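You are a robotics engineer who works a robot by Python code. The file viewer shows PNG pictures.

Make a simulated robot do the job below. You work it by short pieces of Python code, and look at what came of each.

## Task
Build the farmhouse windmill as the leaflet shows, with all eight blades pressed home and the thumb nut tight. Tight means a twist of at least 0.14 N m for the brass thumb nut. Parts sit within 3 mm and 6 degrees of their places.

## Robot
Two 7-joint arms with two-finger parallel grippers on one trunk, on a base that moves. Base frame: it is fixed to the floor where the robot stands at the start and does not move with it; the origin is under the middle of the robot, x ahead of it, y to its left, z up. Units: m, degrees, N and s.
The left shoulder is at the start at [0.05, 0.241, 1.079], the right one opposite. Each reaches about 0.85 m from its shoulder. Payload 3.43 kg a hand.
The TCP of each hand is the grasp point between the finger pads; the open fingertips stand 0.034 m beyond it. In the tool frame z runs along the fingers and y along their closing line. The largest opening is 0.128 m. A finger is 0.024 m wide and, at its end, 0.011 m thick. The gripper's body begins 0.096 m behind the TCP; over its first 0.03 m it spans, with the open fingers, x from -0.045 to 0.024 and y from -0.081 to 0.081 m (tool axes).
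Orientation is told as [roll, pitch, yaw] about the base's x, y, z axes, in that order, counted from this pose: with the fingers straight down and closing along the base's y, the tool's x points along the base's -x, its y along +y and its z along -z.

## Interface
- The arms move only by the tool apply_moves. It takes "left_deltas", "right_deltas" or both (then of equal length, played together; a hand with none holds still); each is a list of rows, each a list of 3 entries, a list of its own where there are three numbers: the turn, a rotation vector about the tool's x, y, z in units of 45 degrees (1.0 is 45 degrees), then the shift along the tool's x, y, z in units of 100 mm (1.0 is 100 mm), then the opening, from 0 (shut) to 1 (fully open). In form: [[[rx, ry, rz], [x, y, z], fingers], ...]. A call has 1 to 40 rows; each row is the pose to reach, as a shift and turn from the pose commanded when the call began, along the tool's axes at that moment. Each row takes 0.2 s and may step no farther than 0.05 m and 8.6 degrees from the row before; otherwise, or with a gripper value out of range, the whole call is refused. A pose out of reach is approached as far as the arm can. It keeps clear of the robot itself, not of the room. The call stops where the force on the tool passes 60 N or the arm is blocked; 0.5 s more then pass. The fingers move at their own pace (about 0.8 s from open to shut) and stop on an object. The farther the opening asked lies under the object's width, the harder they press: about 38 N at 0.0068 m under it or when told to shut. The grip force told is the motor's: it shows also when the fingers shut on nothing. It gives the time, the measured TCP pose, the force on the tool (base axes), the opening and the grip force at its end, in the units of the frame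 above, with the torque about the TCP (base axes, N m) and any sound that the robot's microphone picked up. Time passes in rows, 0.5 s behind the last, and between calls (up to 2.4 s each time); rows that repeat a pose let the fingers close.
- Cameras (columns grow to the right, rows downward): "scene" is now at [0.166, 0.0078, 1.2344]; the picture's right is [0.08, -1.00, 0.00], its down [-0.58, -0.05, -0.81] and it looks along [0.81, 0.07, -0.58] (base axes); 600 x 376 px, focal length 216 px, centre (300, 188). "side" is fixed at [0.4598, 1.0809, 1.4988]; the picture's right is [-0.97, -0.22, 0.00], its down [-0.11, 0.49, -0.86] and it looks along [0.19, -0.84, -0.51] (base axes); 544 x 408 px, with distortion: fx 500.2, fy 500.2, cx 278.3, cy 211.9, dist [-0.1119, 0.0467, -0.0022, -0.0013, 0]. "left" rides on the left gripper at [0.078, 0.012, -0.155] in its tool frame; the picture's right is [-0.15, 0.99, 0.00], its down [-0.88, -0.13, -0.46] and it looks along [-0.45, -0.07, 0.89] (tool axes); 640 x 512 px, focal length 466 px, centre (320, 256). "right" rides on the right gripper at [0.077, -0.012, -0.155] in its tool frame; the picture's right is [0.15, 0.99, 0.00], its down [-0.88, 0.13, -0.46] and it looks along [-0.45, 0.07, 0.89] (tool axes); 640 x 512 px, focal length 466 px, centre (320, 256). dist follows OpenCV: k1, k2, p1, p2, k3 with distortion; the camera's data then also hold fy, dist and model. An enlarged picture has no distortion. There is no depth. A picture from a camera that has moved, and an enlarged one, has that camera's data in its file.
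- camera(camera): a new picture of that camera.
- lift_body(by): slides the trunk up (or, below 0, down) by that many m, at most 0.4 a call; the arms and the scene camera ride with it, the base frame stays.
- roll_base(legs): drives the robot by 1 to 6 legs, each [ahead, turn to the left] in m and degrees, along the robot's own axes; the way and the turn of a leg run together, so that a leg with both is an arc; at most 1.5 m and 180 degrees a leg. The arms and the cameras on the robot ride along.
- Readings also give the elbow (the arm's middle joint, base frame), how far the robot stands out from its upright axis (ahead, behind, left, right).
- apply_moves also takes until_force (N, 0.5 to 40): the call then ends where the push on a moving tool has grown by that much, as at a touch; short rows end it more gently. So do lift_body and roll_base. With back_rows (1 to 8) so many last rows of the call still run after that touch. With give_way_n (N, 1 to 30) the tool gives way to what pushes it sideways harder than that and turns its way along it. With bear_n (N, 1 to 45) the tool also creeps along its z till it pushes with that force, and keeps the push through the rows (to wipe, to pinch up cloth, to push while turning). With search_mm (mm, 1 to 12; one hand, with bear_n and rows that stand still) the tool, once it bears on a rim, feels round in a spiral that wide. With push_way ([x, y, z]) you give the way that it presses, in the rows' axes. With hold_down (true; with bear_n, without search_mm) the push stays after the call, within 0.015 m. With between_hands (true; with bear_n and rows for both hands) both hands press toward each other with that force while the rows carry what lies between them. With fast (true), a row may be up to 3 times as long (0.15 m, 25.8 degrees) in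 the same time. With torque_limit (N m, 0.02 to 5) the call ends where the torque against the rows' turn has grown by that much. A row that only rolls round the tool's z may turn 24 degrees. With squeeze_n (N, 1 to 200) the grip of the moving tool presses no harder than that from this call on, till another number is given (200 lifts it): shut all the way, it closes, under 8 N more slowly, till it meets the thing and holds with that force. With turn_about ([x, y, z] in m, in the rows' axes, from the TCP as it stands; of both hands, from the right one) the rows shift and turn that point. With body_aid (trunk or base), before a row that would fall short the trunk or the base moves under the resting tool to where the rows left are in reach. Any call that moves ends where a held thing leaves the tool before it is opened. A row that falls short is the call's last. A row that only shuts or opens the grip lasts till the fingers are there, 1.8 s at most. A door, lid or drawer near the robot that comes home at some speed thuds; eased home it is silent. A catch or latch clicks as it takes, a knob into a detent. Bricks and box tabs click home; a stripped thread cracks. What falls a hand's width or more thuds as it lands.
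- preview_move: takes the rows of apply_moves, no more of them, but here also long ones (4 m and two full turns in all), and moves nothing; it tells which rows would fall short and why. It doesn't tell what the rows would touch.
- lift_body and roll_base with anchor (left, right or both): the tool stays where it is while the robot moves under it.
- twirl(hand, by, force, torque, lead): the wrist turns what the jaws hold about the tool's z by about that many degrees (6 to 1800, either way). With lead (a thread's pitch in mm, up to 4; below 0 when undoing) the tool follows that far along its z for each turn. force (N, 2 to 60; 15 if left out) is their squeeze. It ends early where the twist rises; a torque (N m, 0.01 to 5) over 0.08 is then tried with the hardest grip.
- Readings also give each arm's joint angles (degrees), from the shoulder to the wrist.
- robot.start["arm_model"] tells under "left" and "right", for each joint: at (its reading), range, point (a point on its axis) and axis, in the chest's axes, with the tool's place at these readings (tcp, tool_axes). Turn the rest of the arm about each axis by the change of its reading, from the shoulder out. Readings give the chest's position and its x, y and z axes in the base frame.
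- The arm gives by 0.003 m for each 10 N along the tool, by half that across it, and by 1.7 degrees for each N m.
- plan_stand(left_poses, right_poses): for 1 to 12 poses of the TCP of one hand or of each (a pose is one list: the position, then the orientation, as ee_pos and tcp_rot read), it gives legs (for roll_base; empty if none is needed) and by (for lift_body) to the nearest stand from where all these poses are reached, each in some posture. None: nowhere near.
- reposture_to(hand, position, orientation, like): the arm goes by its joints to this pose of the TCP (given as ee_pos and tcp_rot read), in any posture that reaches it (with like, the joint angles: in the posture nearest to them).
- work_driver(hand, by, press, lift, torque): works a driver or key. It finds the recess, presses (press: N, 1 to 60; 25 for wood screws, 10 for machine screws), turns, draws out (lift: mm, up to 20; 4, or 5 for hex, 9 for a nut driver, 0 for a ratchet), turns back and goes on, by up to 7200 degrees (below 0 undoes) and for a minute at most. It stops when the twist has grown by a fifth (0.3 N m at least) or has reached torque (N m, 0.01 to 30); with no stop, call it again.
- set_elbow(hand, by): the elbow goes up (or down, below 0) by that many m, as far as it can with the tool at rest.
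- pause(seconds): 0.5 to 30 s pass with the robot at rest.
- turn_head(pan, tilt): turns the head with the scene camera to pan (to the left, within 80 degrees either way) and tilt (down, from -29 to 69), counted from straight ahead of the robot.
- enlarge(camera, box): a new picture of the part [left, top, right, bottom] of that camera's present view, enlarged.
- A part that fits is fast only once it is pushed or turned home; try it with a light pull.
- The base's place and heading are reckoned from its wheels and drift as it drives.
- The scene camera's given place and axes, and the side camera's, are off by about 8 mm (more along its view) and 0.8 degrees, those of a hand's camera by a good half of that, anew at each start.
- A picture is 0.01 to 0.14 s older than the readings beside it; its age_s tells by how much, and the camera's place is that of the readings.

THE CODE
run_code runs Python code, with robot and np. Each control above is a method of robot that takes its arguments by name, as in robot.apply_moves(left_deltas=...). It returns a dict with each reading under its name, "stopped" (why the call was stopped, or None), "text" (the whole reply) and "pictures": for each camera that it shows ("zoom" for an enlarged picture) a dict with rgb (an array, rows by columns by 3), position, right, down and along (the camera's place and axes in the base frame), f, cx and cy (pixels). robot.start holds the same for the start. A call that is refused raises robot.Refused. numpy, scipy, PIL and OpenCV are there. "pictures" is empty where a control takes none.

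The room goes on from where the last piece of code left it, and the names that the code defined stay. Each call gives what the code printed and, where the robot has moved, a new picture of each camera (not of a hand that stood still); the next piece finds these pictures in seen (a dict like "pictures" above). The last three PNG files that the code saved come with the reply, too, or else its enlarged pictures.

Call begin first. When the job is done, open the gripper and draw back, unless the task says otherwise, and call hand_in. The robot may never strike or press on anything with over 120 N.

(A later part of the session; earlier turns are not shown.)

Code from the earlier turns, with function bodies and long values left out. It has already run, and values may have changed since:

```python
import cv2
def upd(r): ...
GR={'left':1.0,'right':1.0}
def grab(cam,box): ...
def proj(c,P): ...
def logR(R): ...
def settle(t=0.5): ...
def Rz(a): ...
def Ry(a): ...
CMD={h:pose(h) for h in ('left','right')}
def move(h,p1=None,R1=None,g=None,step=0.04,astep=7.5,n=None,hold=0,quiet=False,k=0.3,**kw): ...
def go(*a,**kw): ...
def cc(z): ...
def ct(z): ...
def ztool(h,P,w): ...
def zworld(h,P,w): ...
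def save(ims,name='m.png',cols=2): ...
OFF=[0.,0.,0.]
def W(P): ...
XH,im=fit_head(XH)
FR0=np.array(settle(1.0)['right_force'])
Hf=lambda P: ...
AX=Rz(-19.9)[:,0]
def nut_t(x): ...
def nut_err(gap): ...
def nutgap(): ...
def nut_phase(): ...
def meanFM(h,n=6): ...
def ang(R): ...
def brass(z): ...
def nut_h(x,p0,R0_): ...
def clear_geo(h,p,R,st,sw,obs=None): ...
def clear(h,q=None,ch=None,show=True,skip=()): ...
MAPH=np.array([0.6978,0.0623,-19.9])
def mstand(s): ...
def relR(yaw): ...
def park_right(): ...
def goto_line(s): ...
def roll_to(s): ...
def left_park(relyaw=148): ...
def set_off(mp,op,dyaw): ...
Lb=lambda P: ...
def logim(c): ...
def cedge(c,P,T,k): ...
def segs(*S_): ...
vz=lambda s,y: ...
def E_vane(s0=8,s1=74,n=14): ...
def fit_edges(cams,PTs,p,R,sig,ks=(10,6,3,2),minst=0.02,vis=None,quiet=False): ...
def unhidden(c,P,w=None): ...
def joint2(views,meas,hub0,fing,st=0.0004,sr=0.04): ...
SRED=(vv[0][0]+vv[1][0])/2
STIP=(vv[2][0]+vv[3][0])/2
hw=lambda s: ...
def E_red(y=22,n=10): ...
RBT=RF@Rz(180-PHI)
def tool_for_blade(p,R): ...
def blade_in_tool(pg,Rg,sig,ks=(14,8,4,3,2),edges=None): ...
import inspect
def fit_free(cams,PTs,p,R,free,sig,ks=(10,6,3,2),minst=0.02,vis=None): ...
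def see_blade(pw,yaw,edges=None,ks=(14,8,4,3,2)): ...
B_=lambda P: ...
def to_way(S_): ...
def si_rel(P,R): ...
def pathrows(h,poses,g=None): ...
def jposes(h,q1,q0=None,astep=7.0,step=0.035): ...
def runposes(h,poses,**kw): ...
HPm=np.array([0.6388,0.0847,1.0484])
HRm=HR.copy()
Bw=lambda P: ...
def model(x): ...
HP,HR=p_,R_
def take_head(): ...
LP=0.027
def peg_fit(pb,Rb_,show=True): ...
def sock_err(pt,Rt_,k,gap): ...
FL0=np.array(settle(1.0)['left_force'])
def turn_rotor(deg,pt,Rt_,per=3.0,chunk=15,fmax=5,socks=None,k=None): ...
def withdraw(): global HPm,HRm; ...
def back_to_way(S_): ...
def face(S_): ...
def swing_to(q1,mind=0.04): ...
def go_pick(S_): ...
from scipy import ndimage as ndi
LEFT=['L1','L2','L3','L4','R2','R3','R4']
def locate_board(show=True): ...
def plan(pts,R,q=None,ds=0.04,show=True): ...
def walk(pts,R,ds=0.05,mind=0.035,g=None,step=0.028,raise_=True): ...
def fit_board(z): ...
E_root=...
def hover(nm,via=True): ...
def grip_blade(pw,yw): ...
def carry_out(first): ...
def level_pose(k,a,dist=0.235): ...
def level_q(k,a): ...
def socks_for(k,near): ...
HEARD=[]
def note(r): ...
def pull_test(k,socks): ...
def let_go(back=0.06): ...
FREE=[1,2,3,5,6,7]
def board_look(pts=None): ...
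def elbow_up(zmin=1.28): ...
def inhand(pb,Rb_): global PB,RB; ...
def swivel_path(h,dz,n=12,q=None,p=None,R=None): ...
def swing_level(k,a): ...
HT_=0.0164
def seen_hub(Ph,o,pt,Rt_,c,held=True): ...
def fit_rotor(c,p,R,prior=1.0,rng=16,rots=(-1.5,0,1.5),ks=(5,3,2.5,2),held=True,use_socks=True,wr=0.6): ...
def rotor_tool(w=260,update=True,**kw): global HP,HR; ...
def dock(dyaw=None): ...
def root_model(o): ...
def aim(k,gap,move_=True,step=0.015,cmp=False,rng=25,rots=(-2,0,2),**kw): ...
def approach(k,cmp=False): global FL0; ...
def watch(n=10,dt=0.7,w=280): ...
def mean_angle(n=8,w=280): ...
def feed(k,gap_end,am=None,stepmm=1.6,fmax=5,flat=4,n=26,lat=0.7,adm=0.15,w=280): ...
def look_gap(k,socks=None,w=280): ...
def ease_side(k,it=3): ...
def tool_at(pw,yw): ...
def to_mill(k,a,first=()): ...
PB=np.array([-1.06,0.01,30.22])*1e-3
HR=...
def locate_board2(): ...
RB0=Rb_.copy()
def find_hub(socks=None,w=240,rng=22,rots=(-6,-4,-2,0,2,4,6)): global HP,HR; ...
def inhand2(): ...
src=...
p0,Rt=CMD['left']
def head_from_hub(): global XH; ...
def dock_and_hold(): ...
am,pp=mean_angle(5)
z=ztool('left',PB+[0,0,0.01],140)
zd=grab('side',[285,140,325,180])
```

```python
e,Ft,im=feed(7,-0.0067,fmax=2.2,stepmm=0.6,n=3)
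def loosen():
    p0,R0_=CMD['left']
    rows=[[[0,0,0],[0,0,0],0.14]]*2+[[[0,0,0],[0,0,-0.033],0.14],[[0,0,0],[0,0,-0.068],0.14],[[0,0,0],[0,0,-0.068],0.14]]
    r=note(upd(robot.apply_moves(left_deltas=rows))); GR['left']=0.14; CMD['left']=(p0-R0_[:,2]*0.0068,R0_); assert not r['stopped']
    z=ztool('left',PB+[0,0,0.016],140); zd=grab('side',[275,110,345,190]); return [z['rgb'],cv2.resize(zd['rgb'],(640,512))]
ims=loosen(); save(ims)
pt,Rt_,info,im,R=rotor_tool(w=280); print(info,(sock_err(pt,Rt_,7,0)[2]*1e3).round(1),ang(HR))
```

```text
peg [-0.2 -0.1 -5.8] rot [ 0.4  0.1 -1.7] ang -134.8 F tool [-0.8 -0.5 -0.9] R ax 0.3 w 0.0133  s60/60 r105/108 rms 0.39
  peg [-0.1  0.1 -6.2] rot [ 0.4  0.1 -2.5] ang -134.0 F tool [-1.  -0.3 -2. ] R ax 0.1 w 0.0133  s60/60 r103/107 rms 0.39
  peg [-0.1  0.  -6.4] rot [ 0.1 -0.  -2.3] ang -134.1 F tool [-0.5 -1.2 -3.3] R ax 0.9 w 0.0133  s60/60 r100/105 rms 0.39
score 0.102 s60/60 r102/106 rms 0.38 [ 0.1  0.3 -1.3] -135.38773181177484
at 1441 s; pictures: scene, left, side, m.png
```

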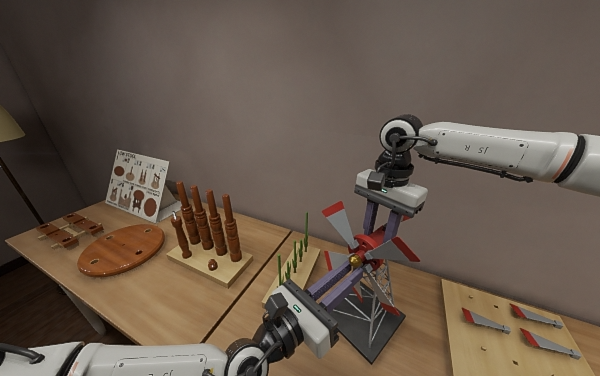

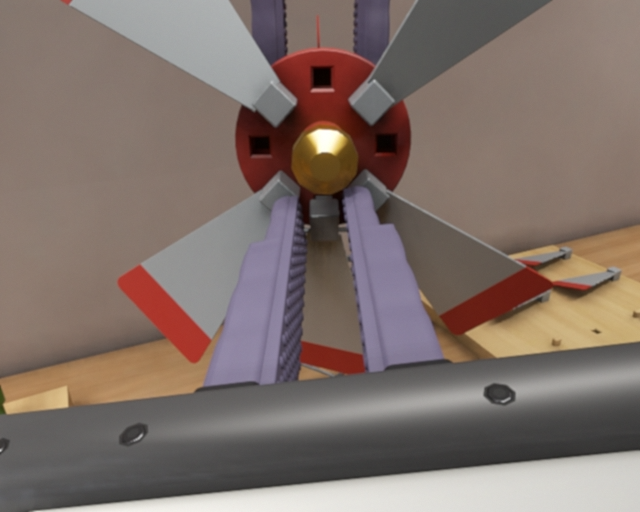

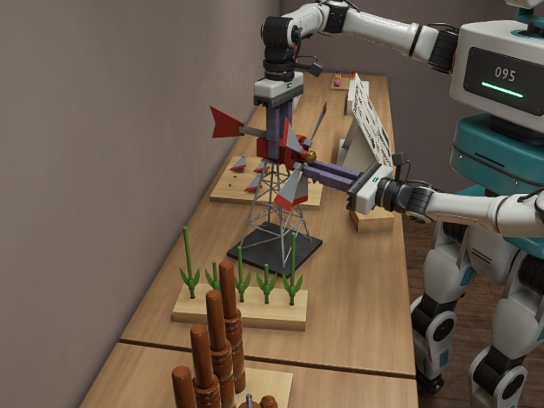

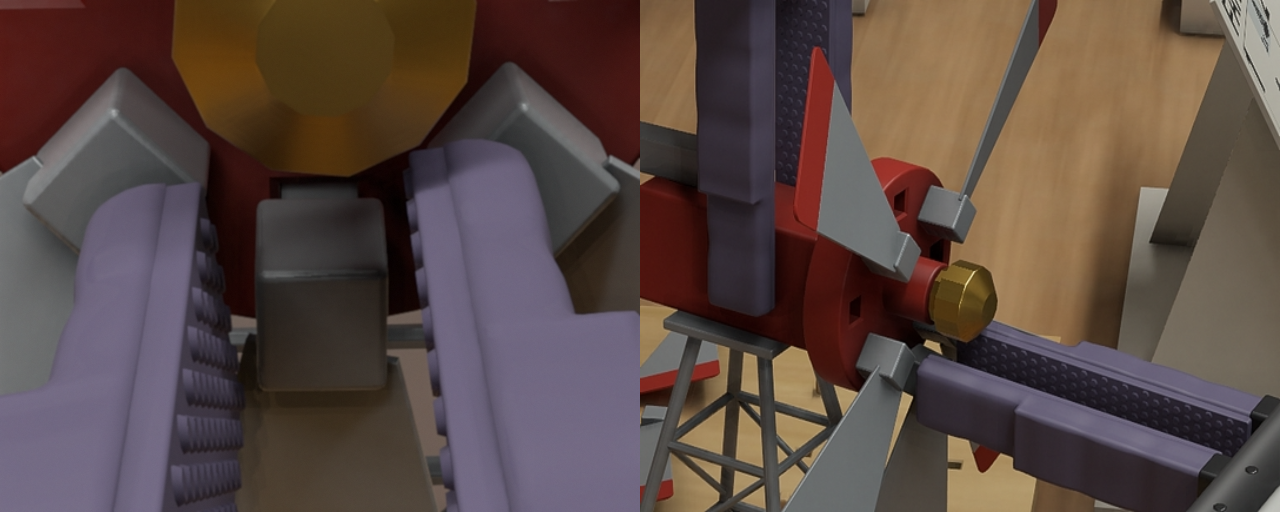

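```python
def loose_fit(k,pt,Rt_,tilt0=7,depth0=0.006):
    Rs=Rt_@Rz(45*k); R0_=Rs@Ry(tilt0); p0=pt+Rs@[0.029,0,0]+R0_@[0,0,LP-depth0]
    z=ztool('left',p0+[0,0,0.004],107); c=ct(z); z1=ztool('left',p0+R0_@[0.035,0,-0.003],280); c1=ct(z1)
    E=[((6.9,-4,-0.4),(6.9,4,-0.4),7),((-7,-4.5,-14.8),(-7,4.5,-14.8),7),((-6.6,-4,-0.3),(-6.6,4,-0.3),5),((-5,6.45,-0.9),(2,6.45,-0.9),5),((-5,-6.45,-0.9),(2,-6.45,-0.9),5)]
    p,R,info,ims=fit_free([c1,c],[segs((vz(SRED,-7),vz(SRED,10),8),(vz(STIP,-9),vz(STIP,4),6)),segs(*E)],p0,R0_,[0,1,2,3,4,5],[.002,.001,.002,2,5,2],ks=(24,16,9,5,3,2),minst=0.012,vis=lambda c,P:unhidden(c,P,0.018))
    tip=Rs.T@(p+R@[0,0,-LP]-pt)-[0.029,0,0]; top=Rs.T@(p-pt)-[0.029,0,0]
    print('  loose',info,'tip',(tip*1e3).round(1),'top',(top*1e3).round(1),'rot',np.degrees(logR(Rs.T@R)).round(1),'root top in tool z',(p[2]*1e3).round(1)); return ims,p,R
ims,p_,R_=loose_fit(7,pt,Rt_); save(ims)
```

```text
loose n 37/43 inl 36 med 0.34 tip [-0.9 -0.7 -3.8] top [ 3.  -0.2 22.9] rot [-1.1  8.3 -0.5] root top in tool z 33.0
at 1441 s; pictures: m.png
```

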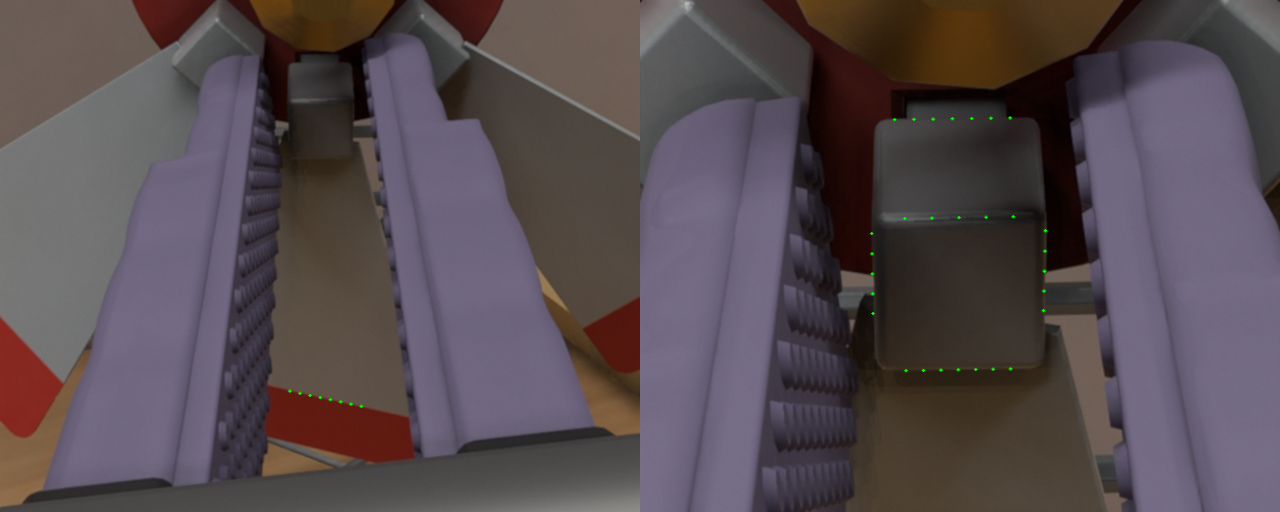

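```python
RPR=np.diag([-1.,1.,-1.])   # socket axes in the tool frame for pressing, fingers square to the blade
def tip_state(k,w=280):
    r=note(settle(0.5)); F=np.array(r['left_force'])-FL0; Fr=np.array(r['right_force'])-FR0
    pt,Rt_,info,im,R=rotor_tool(w=w,held=False,rots=(-3,-1.5,0,1.5,3)); Rs=Rt_@Rz(45*k); e=Rs.T@(np.array([0,0,0.034])-pt); Fs=Rs.T@R.T@F
    print('  tips r,t,h',(e*1e3).round(1),'rot',np.degrees(logR(Rs.T@RPR)).round(1),'ang %.1f'%ang(HR),'F r,t,out',Fs.round(1),'R ax %.1f'%(Fr@AX),info[11:]); return e,Fs,Rs,im
def tips_to(e,Rs,want,turn=False,g=None,gain=(1,1,1),hold=1):
    p0,R0_=CMD['left']; d=Rs@((np.array(want)-e)*gain); dR=Rs@RPR.T if turn else np.eye(3); t=np.array([0,0,0.034])
    r=go('left',p0+R0_@(d+t-dR@t),R0_@dR,g=g,k=0,hold=hold,astep=4,step=0.004)
    if 'heard' in r['text']: HEARD.append([l for l in r['text'].split('\n') if 'heard' in l][0])
def press_ready(k,off=0.0045):
    e,Fs,Rs,im=tip_state(k); tips_to(e,Rs,[e[0],e[1],0.027])
    e,Fs,Rs,im=tip_state(k); assert e[2]>0.0255
    tips_to(e,Rs,[0.0283+off,0,0.027],turn=True); move('left',g=0,hold=3,k=0,quiet=True)
    e,Fs,Rs,im=tip_state(k); tips_to(e,Rs,[0.0283+off,0,0.0245],turn=True,gain=(0.8,0.8,1))
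    return tip_state(k)
HEARD.clear(); e,Fs,Rs,im=press_ready(7)
zd=grab('side',[285,140,325,180]); save([im,cv2.resize(zd['rgb'],(640,512))])
```

```text
tips r,t,h [26.7 -0.  21.4] rot [ 0.4 -0.1  7.8] ang -135.4 F r,t,out [ 0.1 -0.9  0.6] R ax 0.2  s60/73 r103/110 rms 0.40
  tips r,t,h [26.5 -0.7 26.5] rot [0.3 0.  7.7] ang -135.3 F r,t,out [-0.9  0.2  0.8] R ax 0.9  s60/74 r104/111 rms 0.40
  tips r,t,h [32.7 -0.2 27.5] rot [-0.1  0.1  0.2] ang -135.5 F r,t,out [ 0.2 -0.7  0.5] R ax 0.8  s60/66 r109/121 rms 0.36
  tips r,t,h [32.6 -0.2 24.9] rot [-0.1  0.2  0.1] ang -135.4 F r,t,out [ 0.7 -0.1  1.1] R ax 1.5  s60/64 r114/121 rms 0.38
at 1447 s; pictures: scene, left, side, m.png
```

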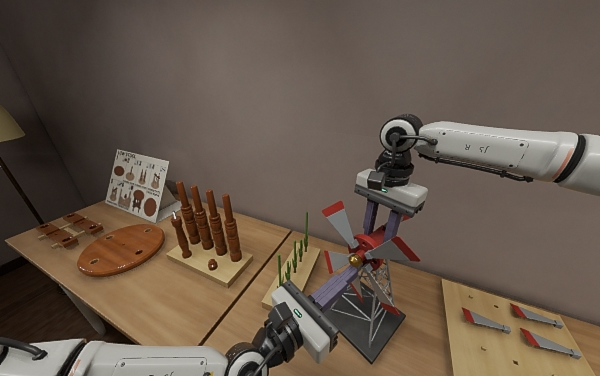

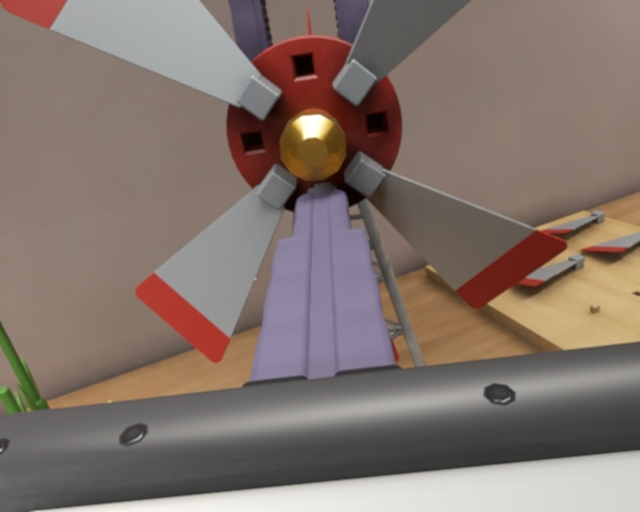

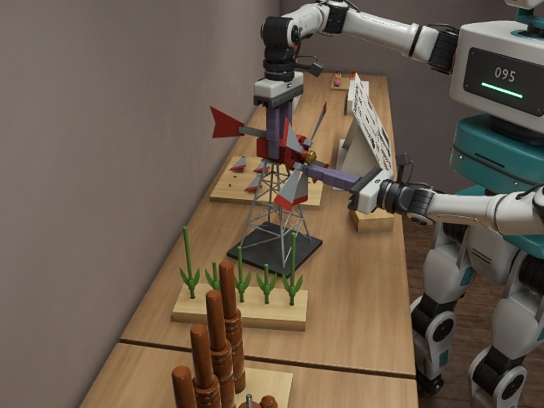

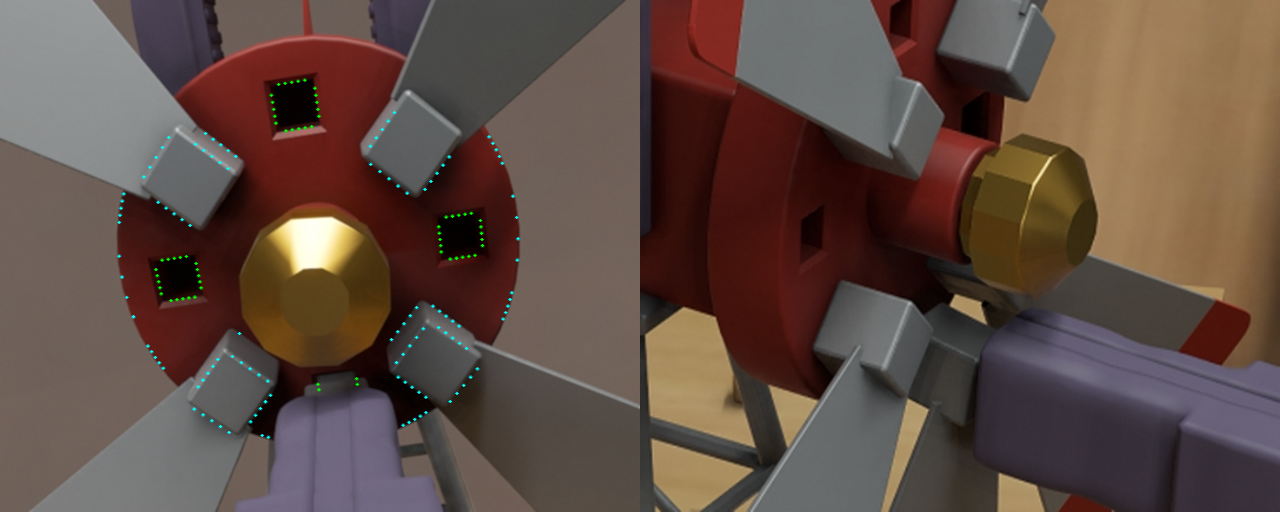

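```python
def press(k,sgn=1,rend=0.0284,off=0.0044,h0=0.0232,h1=0.0196,n=16):
    rr=lambda h:rend+sgn*off*np.clip((h-h1)/(h0-h1),0,1)
    e,Fs,Rs,im=tip_state(k)
    for i in range(n):
        h=e[2]-0.0010
        want=np.array([rr(h),0,h]); d=want-e
        if e[2]<h1: d[0]=np.clip(np.sign(Fs[0])*max(0,abs(Fs[0])-1.0)*0.2e-3,-0.0005,0.0005); d[0]=max(d[0],0.0270-e[0])
        d[0]=np.clip(d[0],-0.0015,0.0015); d[1]=np.clip(d[1]*0.5,-0.0003,0.0003)
        tips_to(e,Rs,e+d); e,Fs,Rs,im=tip_state(k)
        if e[2]>0.0172 and Fs[2]>3.5: print('  binds'); break
        if Fs[2]>5.5 or e[2]<0.0148 or np.hypot(Fs[0],Fs[1])>4.5: break
    print(HEARD); zd=grab('side',[285,135,325,175]); save([im,cv2.resize(zd['rgb'],(640,512))]); return e,Fs,Rs
e,Fs,Rs=press(7)
```

```text
tips r,t,h [32.6 -0.1 24.9] rot [-0.1  0.2  0.1] ang -135.5 F r,t,out [-0.8 -0.5  0.9] R ax 0.5  s60/64 r113/122 rms 0.38
  tips r,t,h [33.4 -0.1 23.8] rot [-0.1  0.2  0. ] ang -135.3 F r,t,out [-0.3 -0.8 -0.1] R ax -0.1  s60/64 r112/122 rms 0.38
  tips r,t,h [33.   0.1 23.1] rot [-0.1  0.1  0.1] ang -135.4 F r,t,out [ 0.2 -0.5  1. ] R ax -0.0  s60/64 r113/122 rms 0.38
  tips r,t,h [31.8  0.2 22. ] rot [-0.1  0.2  0. ] ang -135.3 F r,t,out [-0.8  0.5  2.3] R ax 0.7  s60/64 r113/121 rms 0.38
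  tips r,t,h [29.5  0.4 21. ] rot [-0.   0.2 -0.3] ang -135.0 F r,t,out [-0.1 -0.4  0. ] R ax 0.3  s60/60 r111/121 rms 0.38
  tips r,t,h [29.3  0.6 19.9] rot [-0.1  0.2 -0.1] ang -135.2 F r,t,out [-0.6 -0.8  0.8] R ax 0.6  s60/60 r124/130 rms 0.37
  tips r,t,h [28.1  0.8 18.7] rot [-0.1  0.2 -0.2] ang -135.2 F r,t,out [ 0.4 -0.3  0.9] R ax 0.1  s60/60 r123/130 rms 0.37
  tips r,t,h [28.5  0.9 17.5] rot [-0.1  0.2  1. ] ang -136.3 F r,t,out [ 0.9 -0.7  1.6] R ax 0.1  s60/60 r124/130 rms 0.39
  tips r,t,h [27.7  0.8 16.8] rot [ 0.3 -0.1  1.2] ang -136.7 F r,t,out [ 0.  -0.2  2.1] R ax -0.1  s60/60 r124/130 rms 0.38
  | heard: snap
  tips r,t,h [27.8  0.6 16.9] rot [ 0.3 -0.4  1.3] ang -136.8 F r,t,out [-0.8 -0.5  3. ] R ax 1.8  s60/60 r124/130 rms 0.37
  tips r,t,h [27.8  0.6 16.8] rot [ 0.3 -0.6  1.6] ang -137.0 F r,t,out [-0.8  0.2  4.3] R ax 0.5  s60/60 r125/130 rms 0.38
  tips r,t,h [27.8  0.5 16.9] rot [ 0.3 -0.9  1.9] ang -137.4 F r,t,out [-1.   0.6  6.6] R ax 1.0  s60/60 r124/129 rms 0.39
['heard: snap']
at 1460 s; pictures: scene, left, side, m.png
```

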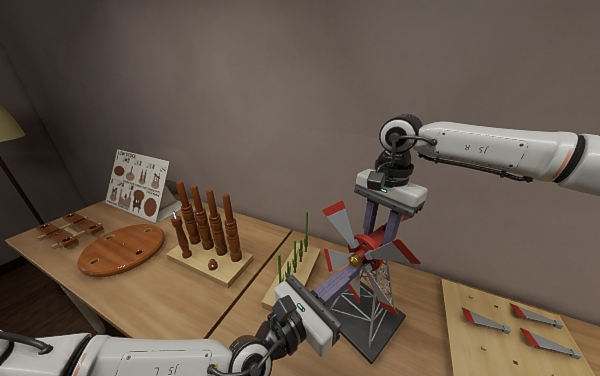

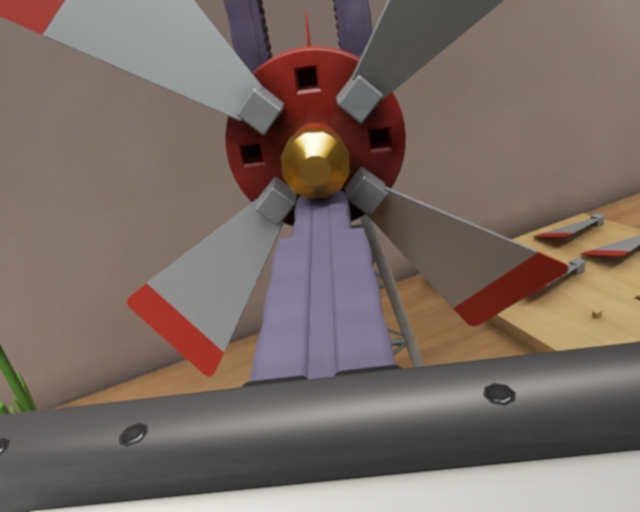

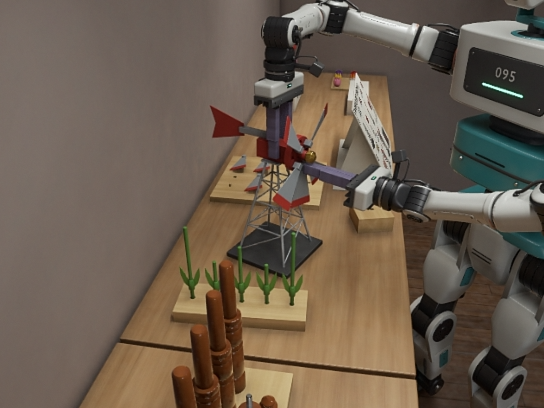

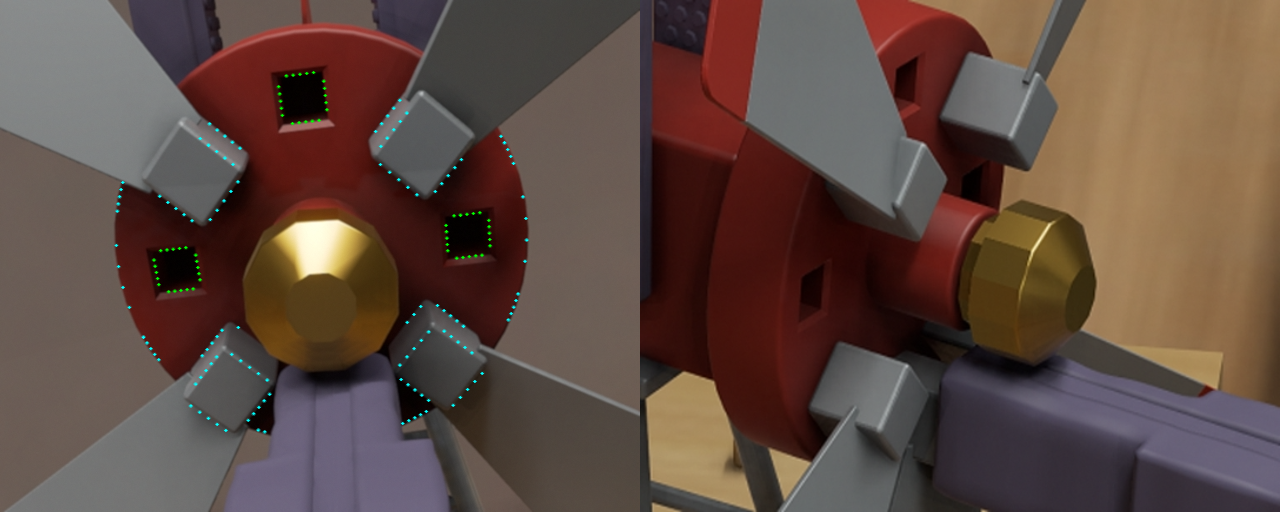

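```python
def back_off():
    p0,R0_=CMD['left']; go('left',p0-R0_[:,2]*0.010-R0_[:,0]*0.0008,R0_,k=0,step=0.004); go('left',p0-R0_[:,2]*0.06-R0_[:,0]*0.003,R0_,k=0,step=0.015)
    move('left',g=0.5,hold=3,k=0,quiet=True); settle(1.0)
def seat_check(k):
    pt,Rt_,info,im,R=rotor_tool(w=230,held=False); print('  ',info,Hf(HP),'ang %.1f'%ang(HR))
    Rs=Rt_@Rz(45*k); p0=pt+Rs@[0.029,0,HT_]; z1=ztool('left',p0+Rs@[0.035,0,-0.003],280); z2=ztool('left',p0,107)
    p,R_,info,ims=fit_free([ct(z1),ct(z2)],[segs(*E_vane(),*E_red()),segs(*E_root,*E_vane(5,18,6))],p0,Rs,[0,1,2,3,4,5],[.001,.001,.002,2,3,3],ks=(14,8,4,3,2),vis=unhidden)
    print('   blade',k,info,'offset',(Rs.T@(p-p0)*1e3).round(1),'rot',np.degrees(logR(Rs.T@R_)).round(1)); zd=grab('side',[250,100,360,210]); save([im,ims[0],ims[1],cv2.resize(zd['rgb'],(640,512))])
back_off(); FREE.remove(7); seat_check(7)
```

```text
score 0.092 s60/60 r123/131 rms 0.40 [-65.5  -1.1 -18.2] ang -136.6
   blade 7 n 82/84 inl 81 med 0.21 offset [-0.6  0.7  0.9] rot [-0.9 -0.5  1.5]
at 1465 s; pictures: scene, left, side, m.png
```

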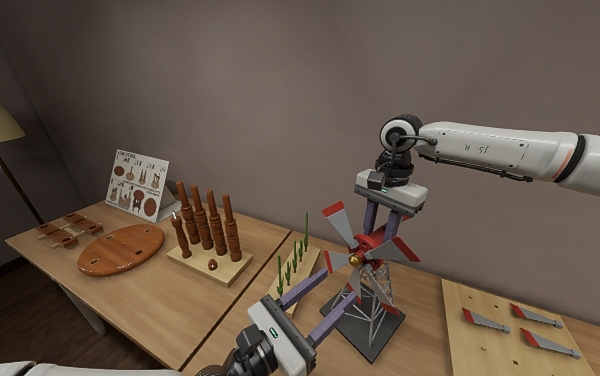

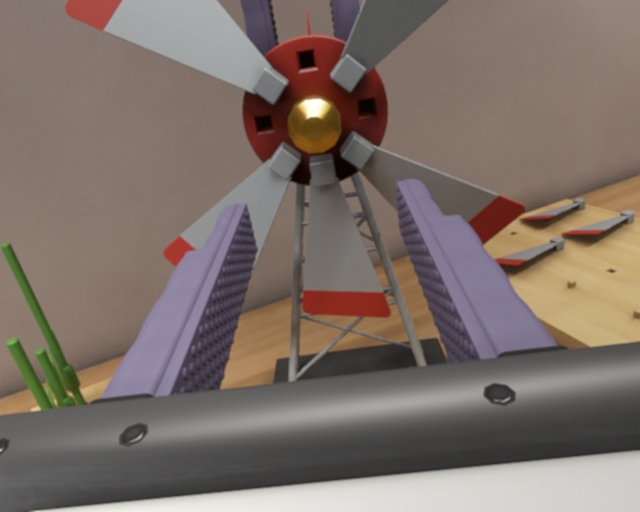

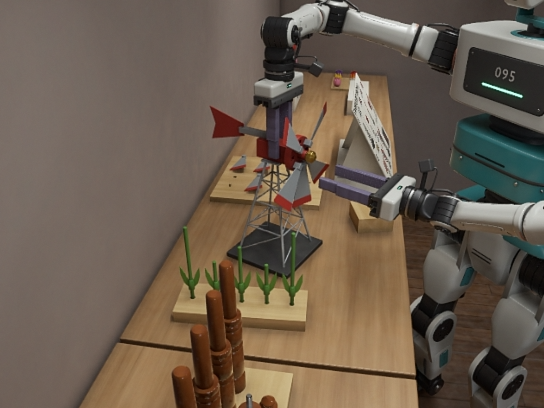

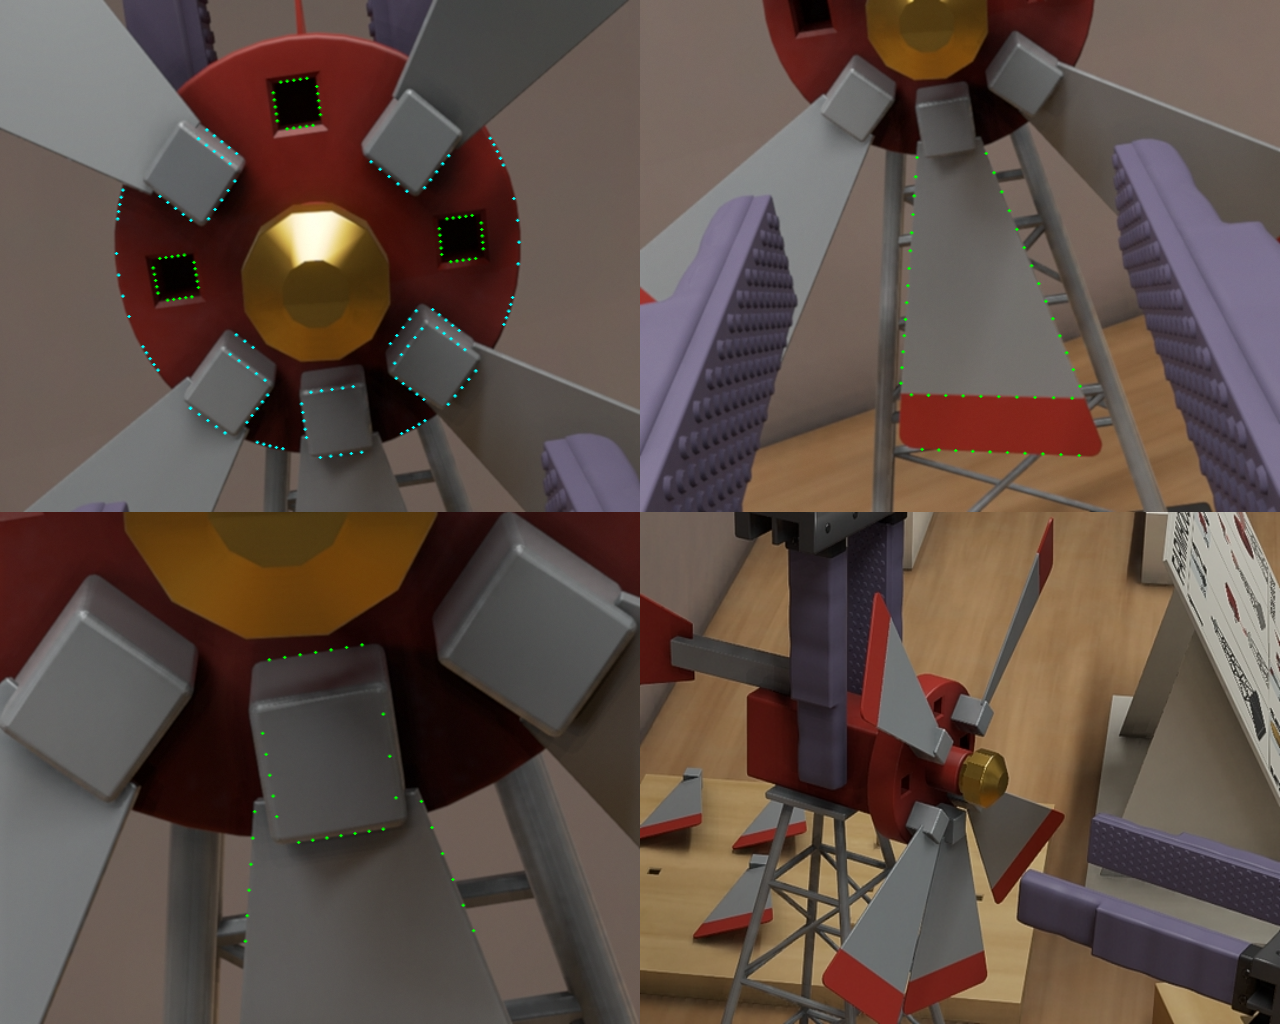

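```python
move('left',g=0.17,hold=2,k=0,quiet=True)
withdraw(); OFF_SI=list(OFF); print(HPm,np.round(OFF_SI,4))
go_pick([0.16,-0.47,-56])
OFF[1]-=0.006; OFF[2]-=0.5
im=board_look([W([0.68,-0.61,1.13]),W([0.75,-0.52,1.03]),W([0.82,-0.44,0.98])]); elbow_up(1.27)
pw,yw,ims=hover('L3',via=False); save([im]+ims)
```

```text
[0.6359 0.0848 1.0469] [-0.0019  0.0143  1.0835]
  back -0.195 in 0.32
base [-0.0256, -0.2089, 44.4] chest [-0.0246, -0.2065, 1.2263] travel [-0.399, 0.002] stopped None
  swing clearance 0.148
  q [ 145.   46. -124.  113.  -54.   86.   33.] elbow [-0.2041, 0.25, 1.4037] w 0.022
base [-0.0254, -0.2082, -54.3] chest [-0.0248, -0.2054, 1.228] travel [-0.399, 0.002] stopped None
base [0.1635, -0.4696, -54.9] chest [0.1648, -0.468, 1.2286] travel [-0.399, 0.002] stopped None
[  0.1648  -0.468  -54.7048] [  0.1633  -0.4658 -54.9165]
  clear {}
  at [ 0.682 -0.602  1.13 ] [ 139.   64. -126.  106.  -68.   94.   17.] elbow [ 0.67 -0.3   1.34] clear 0.179
  at [ 0.751 -0.511  1.03 ] [ 131.   86. -126.  108.  -86.   94.    2.] elbow [ 0.66 -0.22  1.25] clear 0.136
  at [ 0.821 -0.43   0.98 ] [ 126.   95. -125.   97.  -93.   91.  -17.] elbow [ 0.64 -0.19  1.21] clear 0.114
   R3 [ 0.8 -7.7] [25. 52.] True
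   R4 [-19.4  -4.3] [17. 10.] False
   L3 [ 20.9 -14.9] [ 9. 16.] False
  OFF [0.0009 0.0187 2.7835]
  OFF [0.0021 0.0199 2.2653]
  board n 61/84 inl 60 med 0.23
  OFF [0.0021 0.0199 2.2605]
  board n 61/84 inl 60 med 0.24
  elbow [0.6429, -0.1964, 1.2664] [21.8, 98.9, -32.0, 97.1, -82.9, 79.2, -18.0]
  clear {'wall': (0.114, 'body')}
  at [ 0.835 -0.269  0.874] [ 23. 108. -69.  87. -65.  49. -47.] elbow [ 0.62 -0.18  1.3 ] clear 0.085
  clear {'wall': (0.084, 'body')}
   n 79/84 inl 77 med 0.23 root in tool [-1.6  0.3 51.7] rot [0.1 0.  0.7] world [ 0.8341 -0.2674  0.794 ] 94.5
at 1510 s; pictures: scene, right, left, side, m.png
```

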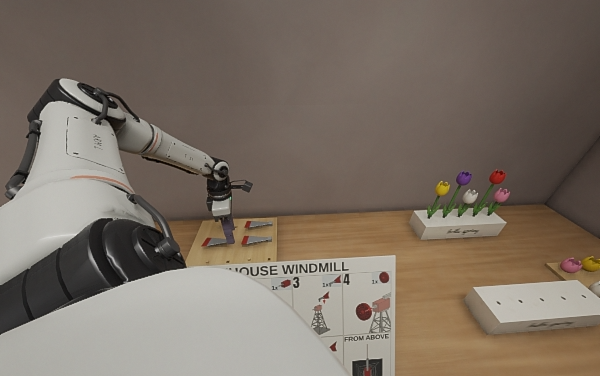

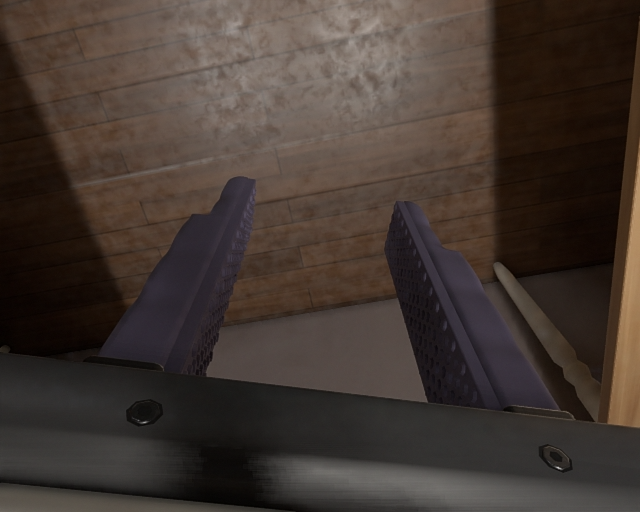

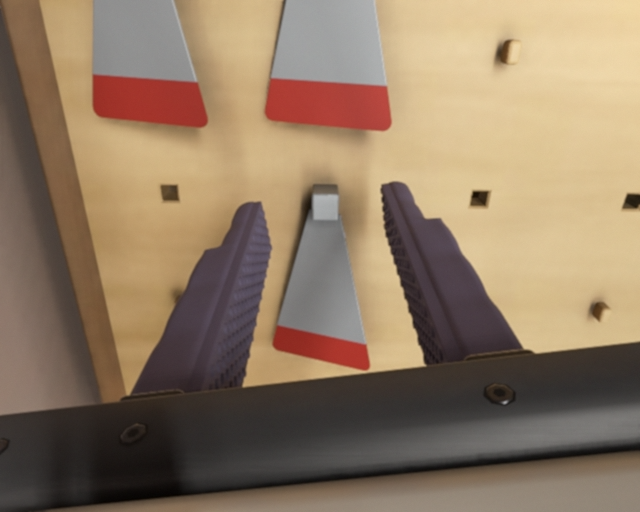

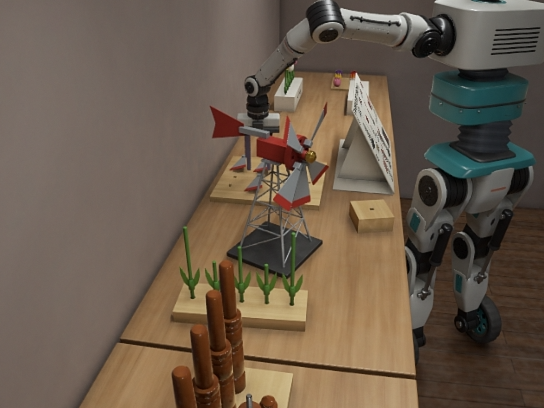

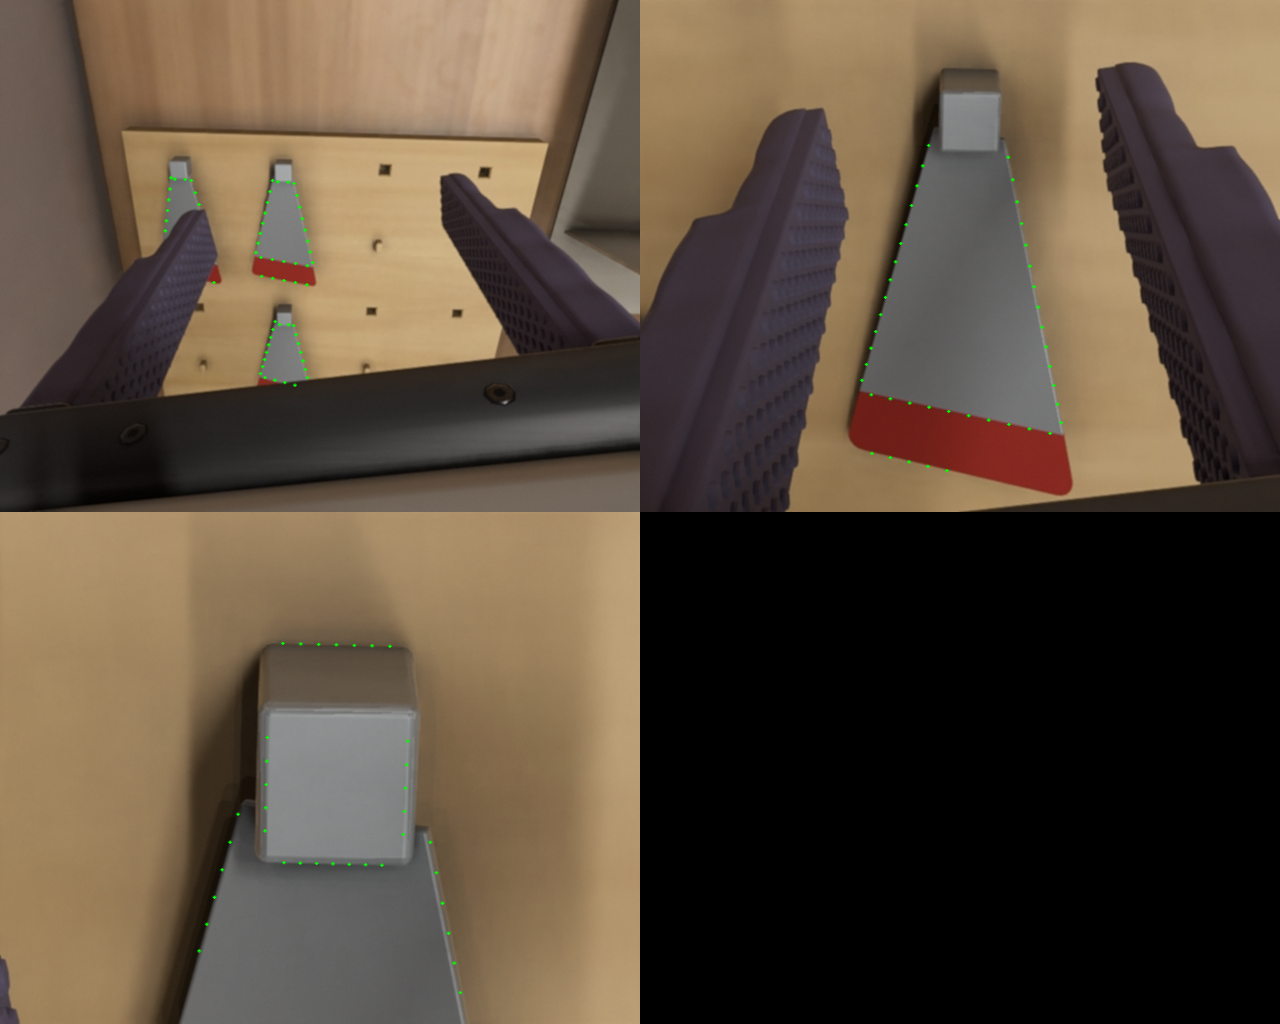

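```python
PBT=np.array([-0.0010,0,0.0304])
pb,Rb_,ims2=grip_blade(pw,yw); RB0=Rb_.copy(); ims3=inhand(pb,Rb_); save(ims2+ims3); LEFT.remove('L3')
```

```text
servo err mm [ 0.2  0.2 -0.8] deg [-0.03  0.06 -0.28]
   n 57/84 inl 56 med 0.32 root in tool [-0.5  0.5 29.6] rot [ 0.1 -0.  -0.2] world [ 0.8339 -0.2678  0.794 ] 94.5
  servo err mm [-0.1 -0.6 -0.7] deg [-0.06 -0.11  0.11]
   n 51/84 inl 48 med 0.38 root in tool [-1.7 -0.5 29.7] rot [-0.1 -0.1 -0.7] world [ 0.8342 -0.2676  0.794 ] 95.3
  before closing F [ 0.9 -1.1 -0.3]
  width 0.0134 F [0.7 0.3 0.6]
  pull [np.float64(0.6), np.float64(-1.3), np.float64(-0.8), np.float64(0.9), np.float64(0.1), np.float64(-0.5)]
  in hand n 51/57 inl 49 med 0.23 [-1.79 -0.6  29.71] rot [-1.4 -0.2 -2.2] tip [-1.88  0.07 56.7 ] w 0.0134
at 1527 s; pictures: scene, left, side, m.png
```

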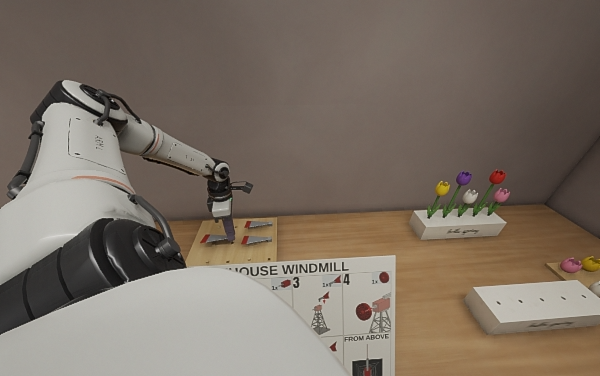

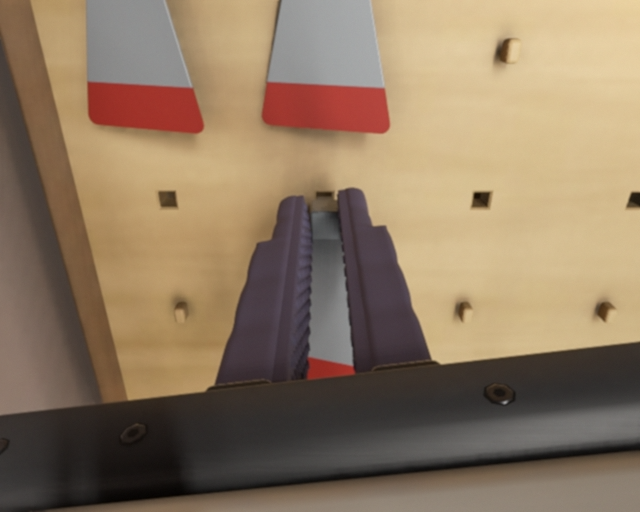

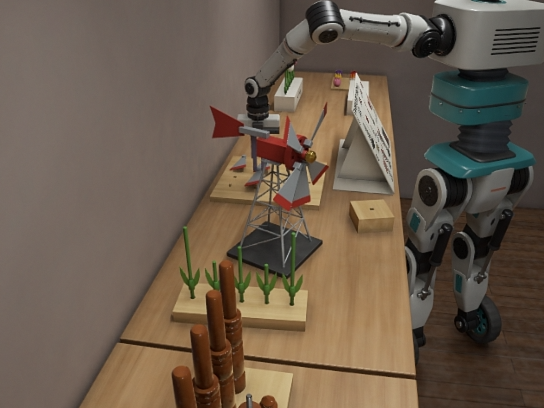

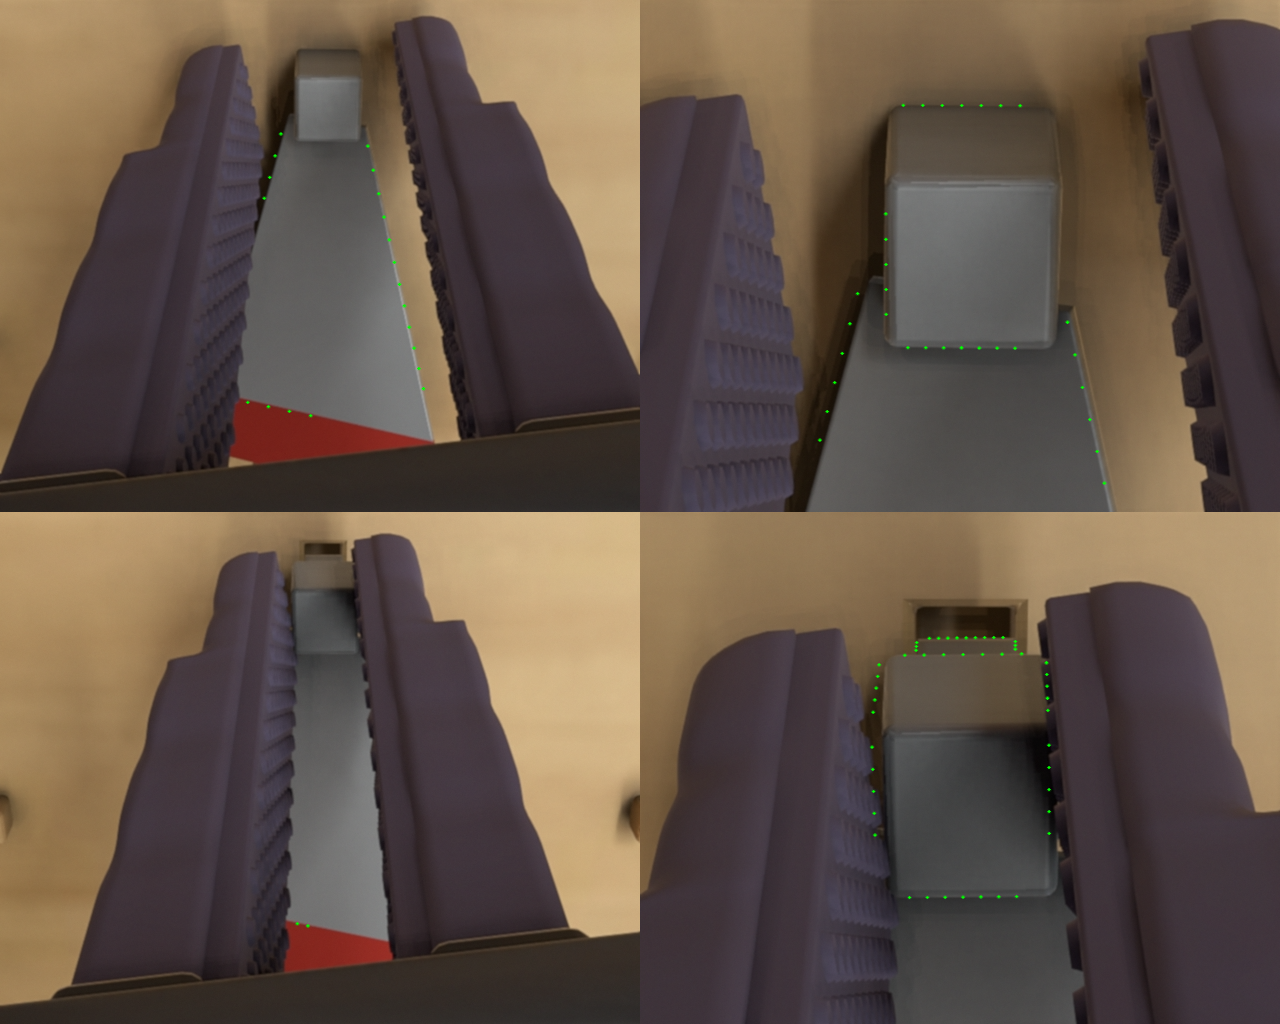

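```python
src=inspect.getsource(inhand).replace("    global PB,RB\n","    global PB,RB\n    pb=np.array(pb)*[1,0,1]\n").replace("[0,1,3,4,5],[.002,.001,2,1,1]","[0,3,4,5],[.002,2,1,0.5]"); exec(src); INHAND_SRC=src
RB0=RBT.copy(); inhand2()
p0,Rt=CMD['left']; go('left',p0+[0,0,0.04],Rt,step=0.015)
dy=to_mill(3,-135.5,[W([0.80,-0.42,0.96])])
```

```text
in hand n 45/57 inl 42 med 0.46 [-1.9  -0.02 29.71] rot [ 0.1  0.1 -0.4] tip [-1.85 -0.08 56.71] w 0.0134
  at [ 0.811 -0.396  0.96 ] [ 21. 107. -42. 100. -77.  68. -23.] elbow [ 0.63 -0.18  1.31] clear 0.12
  at [ 0.754 -0.478  1.04 ] [ 16.  97. -13. 110. -82.  91.  -4.] elbow [ 0.64 -0.2   1.27] clear 0.147
  at [ 0.697 -0.551  1.135] [-13. 118.  22. 110. -62.  88.   6.] elbow [ 0.64 -0.25  1.37] clear 0.188
  clear {}
  back -0.32 in 0.194
base [-0.0195, -0.2026, -54.9] chest [-0.0218, -0.2046, 1.2275] travel [-0.398, 0.003] stopped None
base [-0.0195, -0.2078, 39.7] chest [-0.0212, -0.2061, 1.2269] travel [-0.398, 0.003] stopped None
  clear {}
  level q [  74.   41. -108.  128.  -48.  -35.  123.] blade tip robot x min 0.299 y min -0.091 z 1.1 1.19
  swing clearance 0.224
  q [-43.  97.  28. 121. -14.  13.  51.] elbow [-0.2985, 0.2758, 1.2434] w 0.0131
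  level q [  75.   41. -108.  129.  -47.  -35.  123.] blade tip robot x min 0.423 y min -0.091 z 1.14 1.18
  swing clearance 0.143
Traceback (most recent call last):
  File "code180", line 4, in <module>
    dy=to_mill(3,-135.5,[W([0.80,-0.42,0.96])])
  File "code155", line 4, in swing_level
    q1=level_q(k,a); swing_to(q1)
                     ~~~~~~~~^^^^
  File "code134", line 10, in swing_to
    runposes('left',jposes('left',q1,astep=6,step=0.03))
    ~~~~~~~~^^^^^^^^^^^^^^^^^^^^^^^^^^^^^^^^^^^^^^^^^^^^
  File "code121", line 4, in runposes
    assert 'every row is in reach' in t,t
           ^^^^^^^^^^^^^^^^^^^^^^^^^^^^
AssertionError: left hand would fall short: row 13, 14, 15, 16, 17, 18 (row 13: joint 1, 2 at its end (1 is at the shoulder); short by 0.031 m and 3.0 degrees; another posture of the arm reaches the last pose; with body_aid the robot looks for a place from which the rows are in reach)
at 1551 s; pictures: scene, right, left, side, 2317_zoom.png, 2318_zoom.png
```

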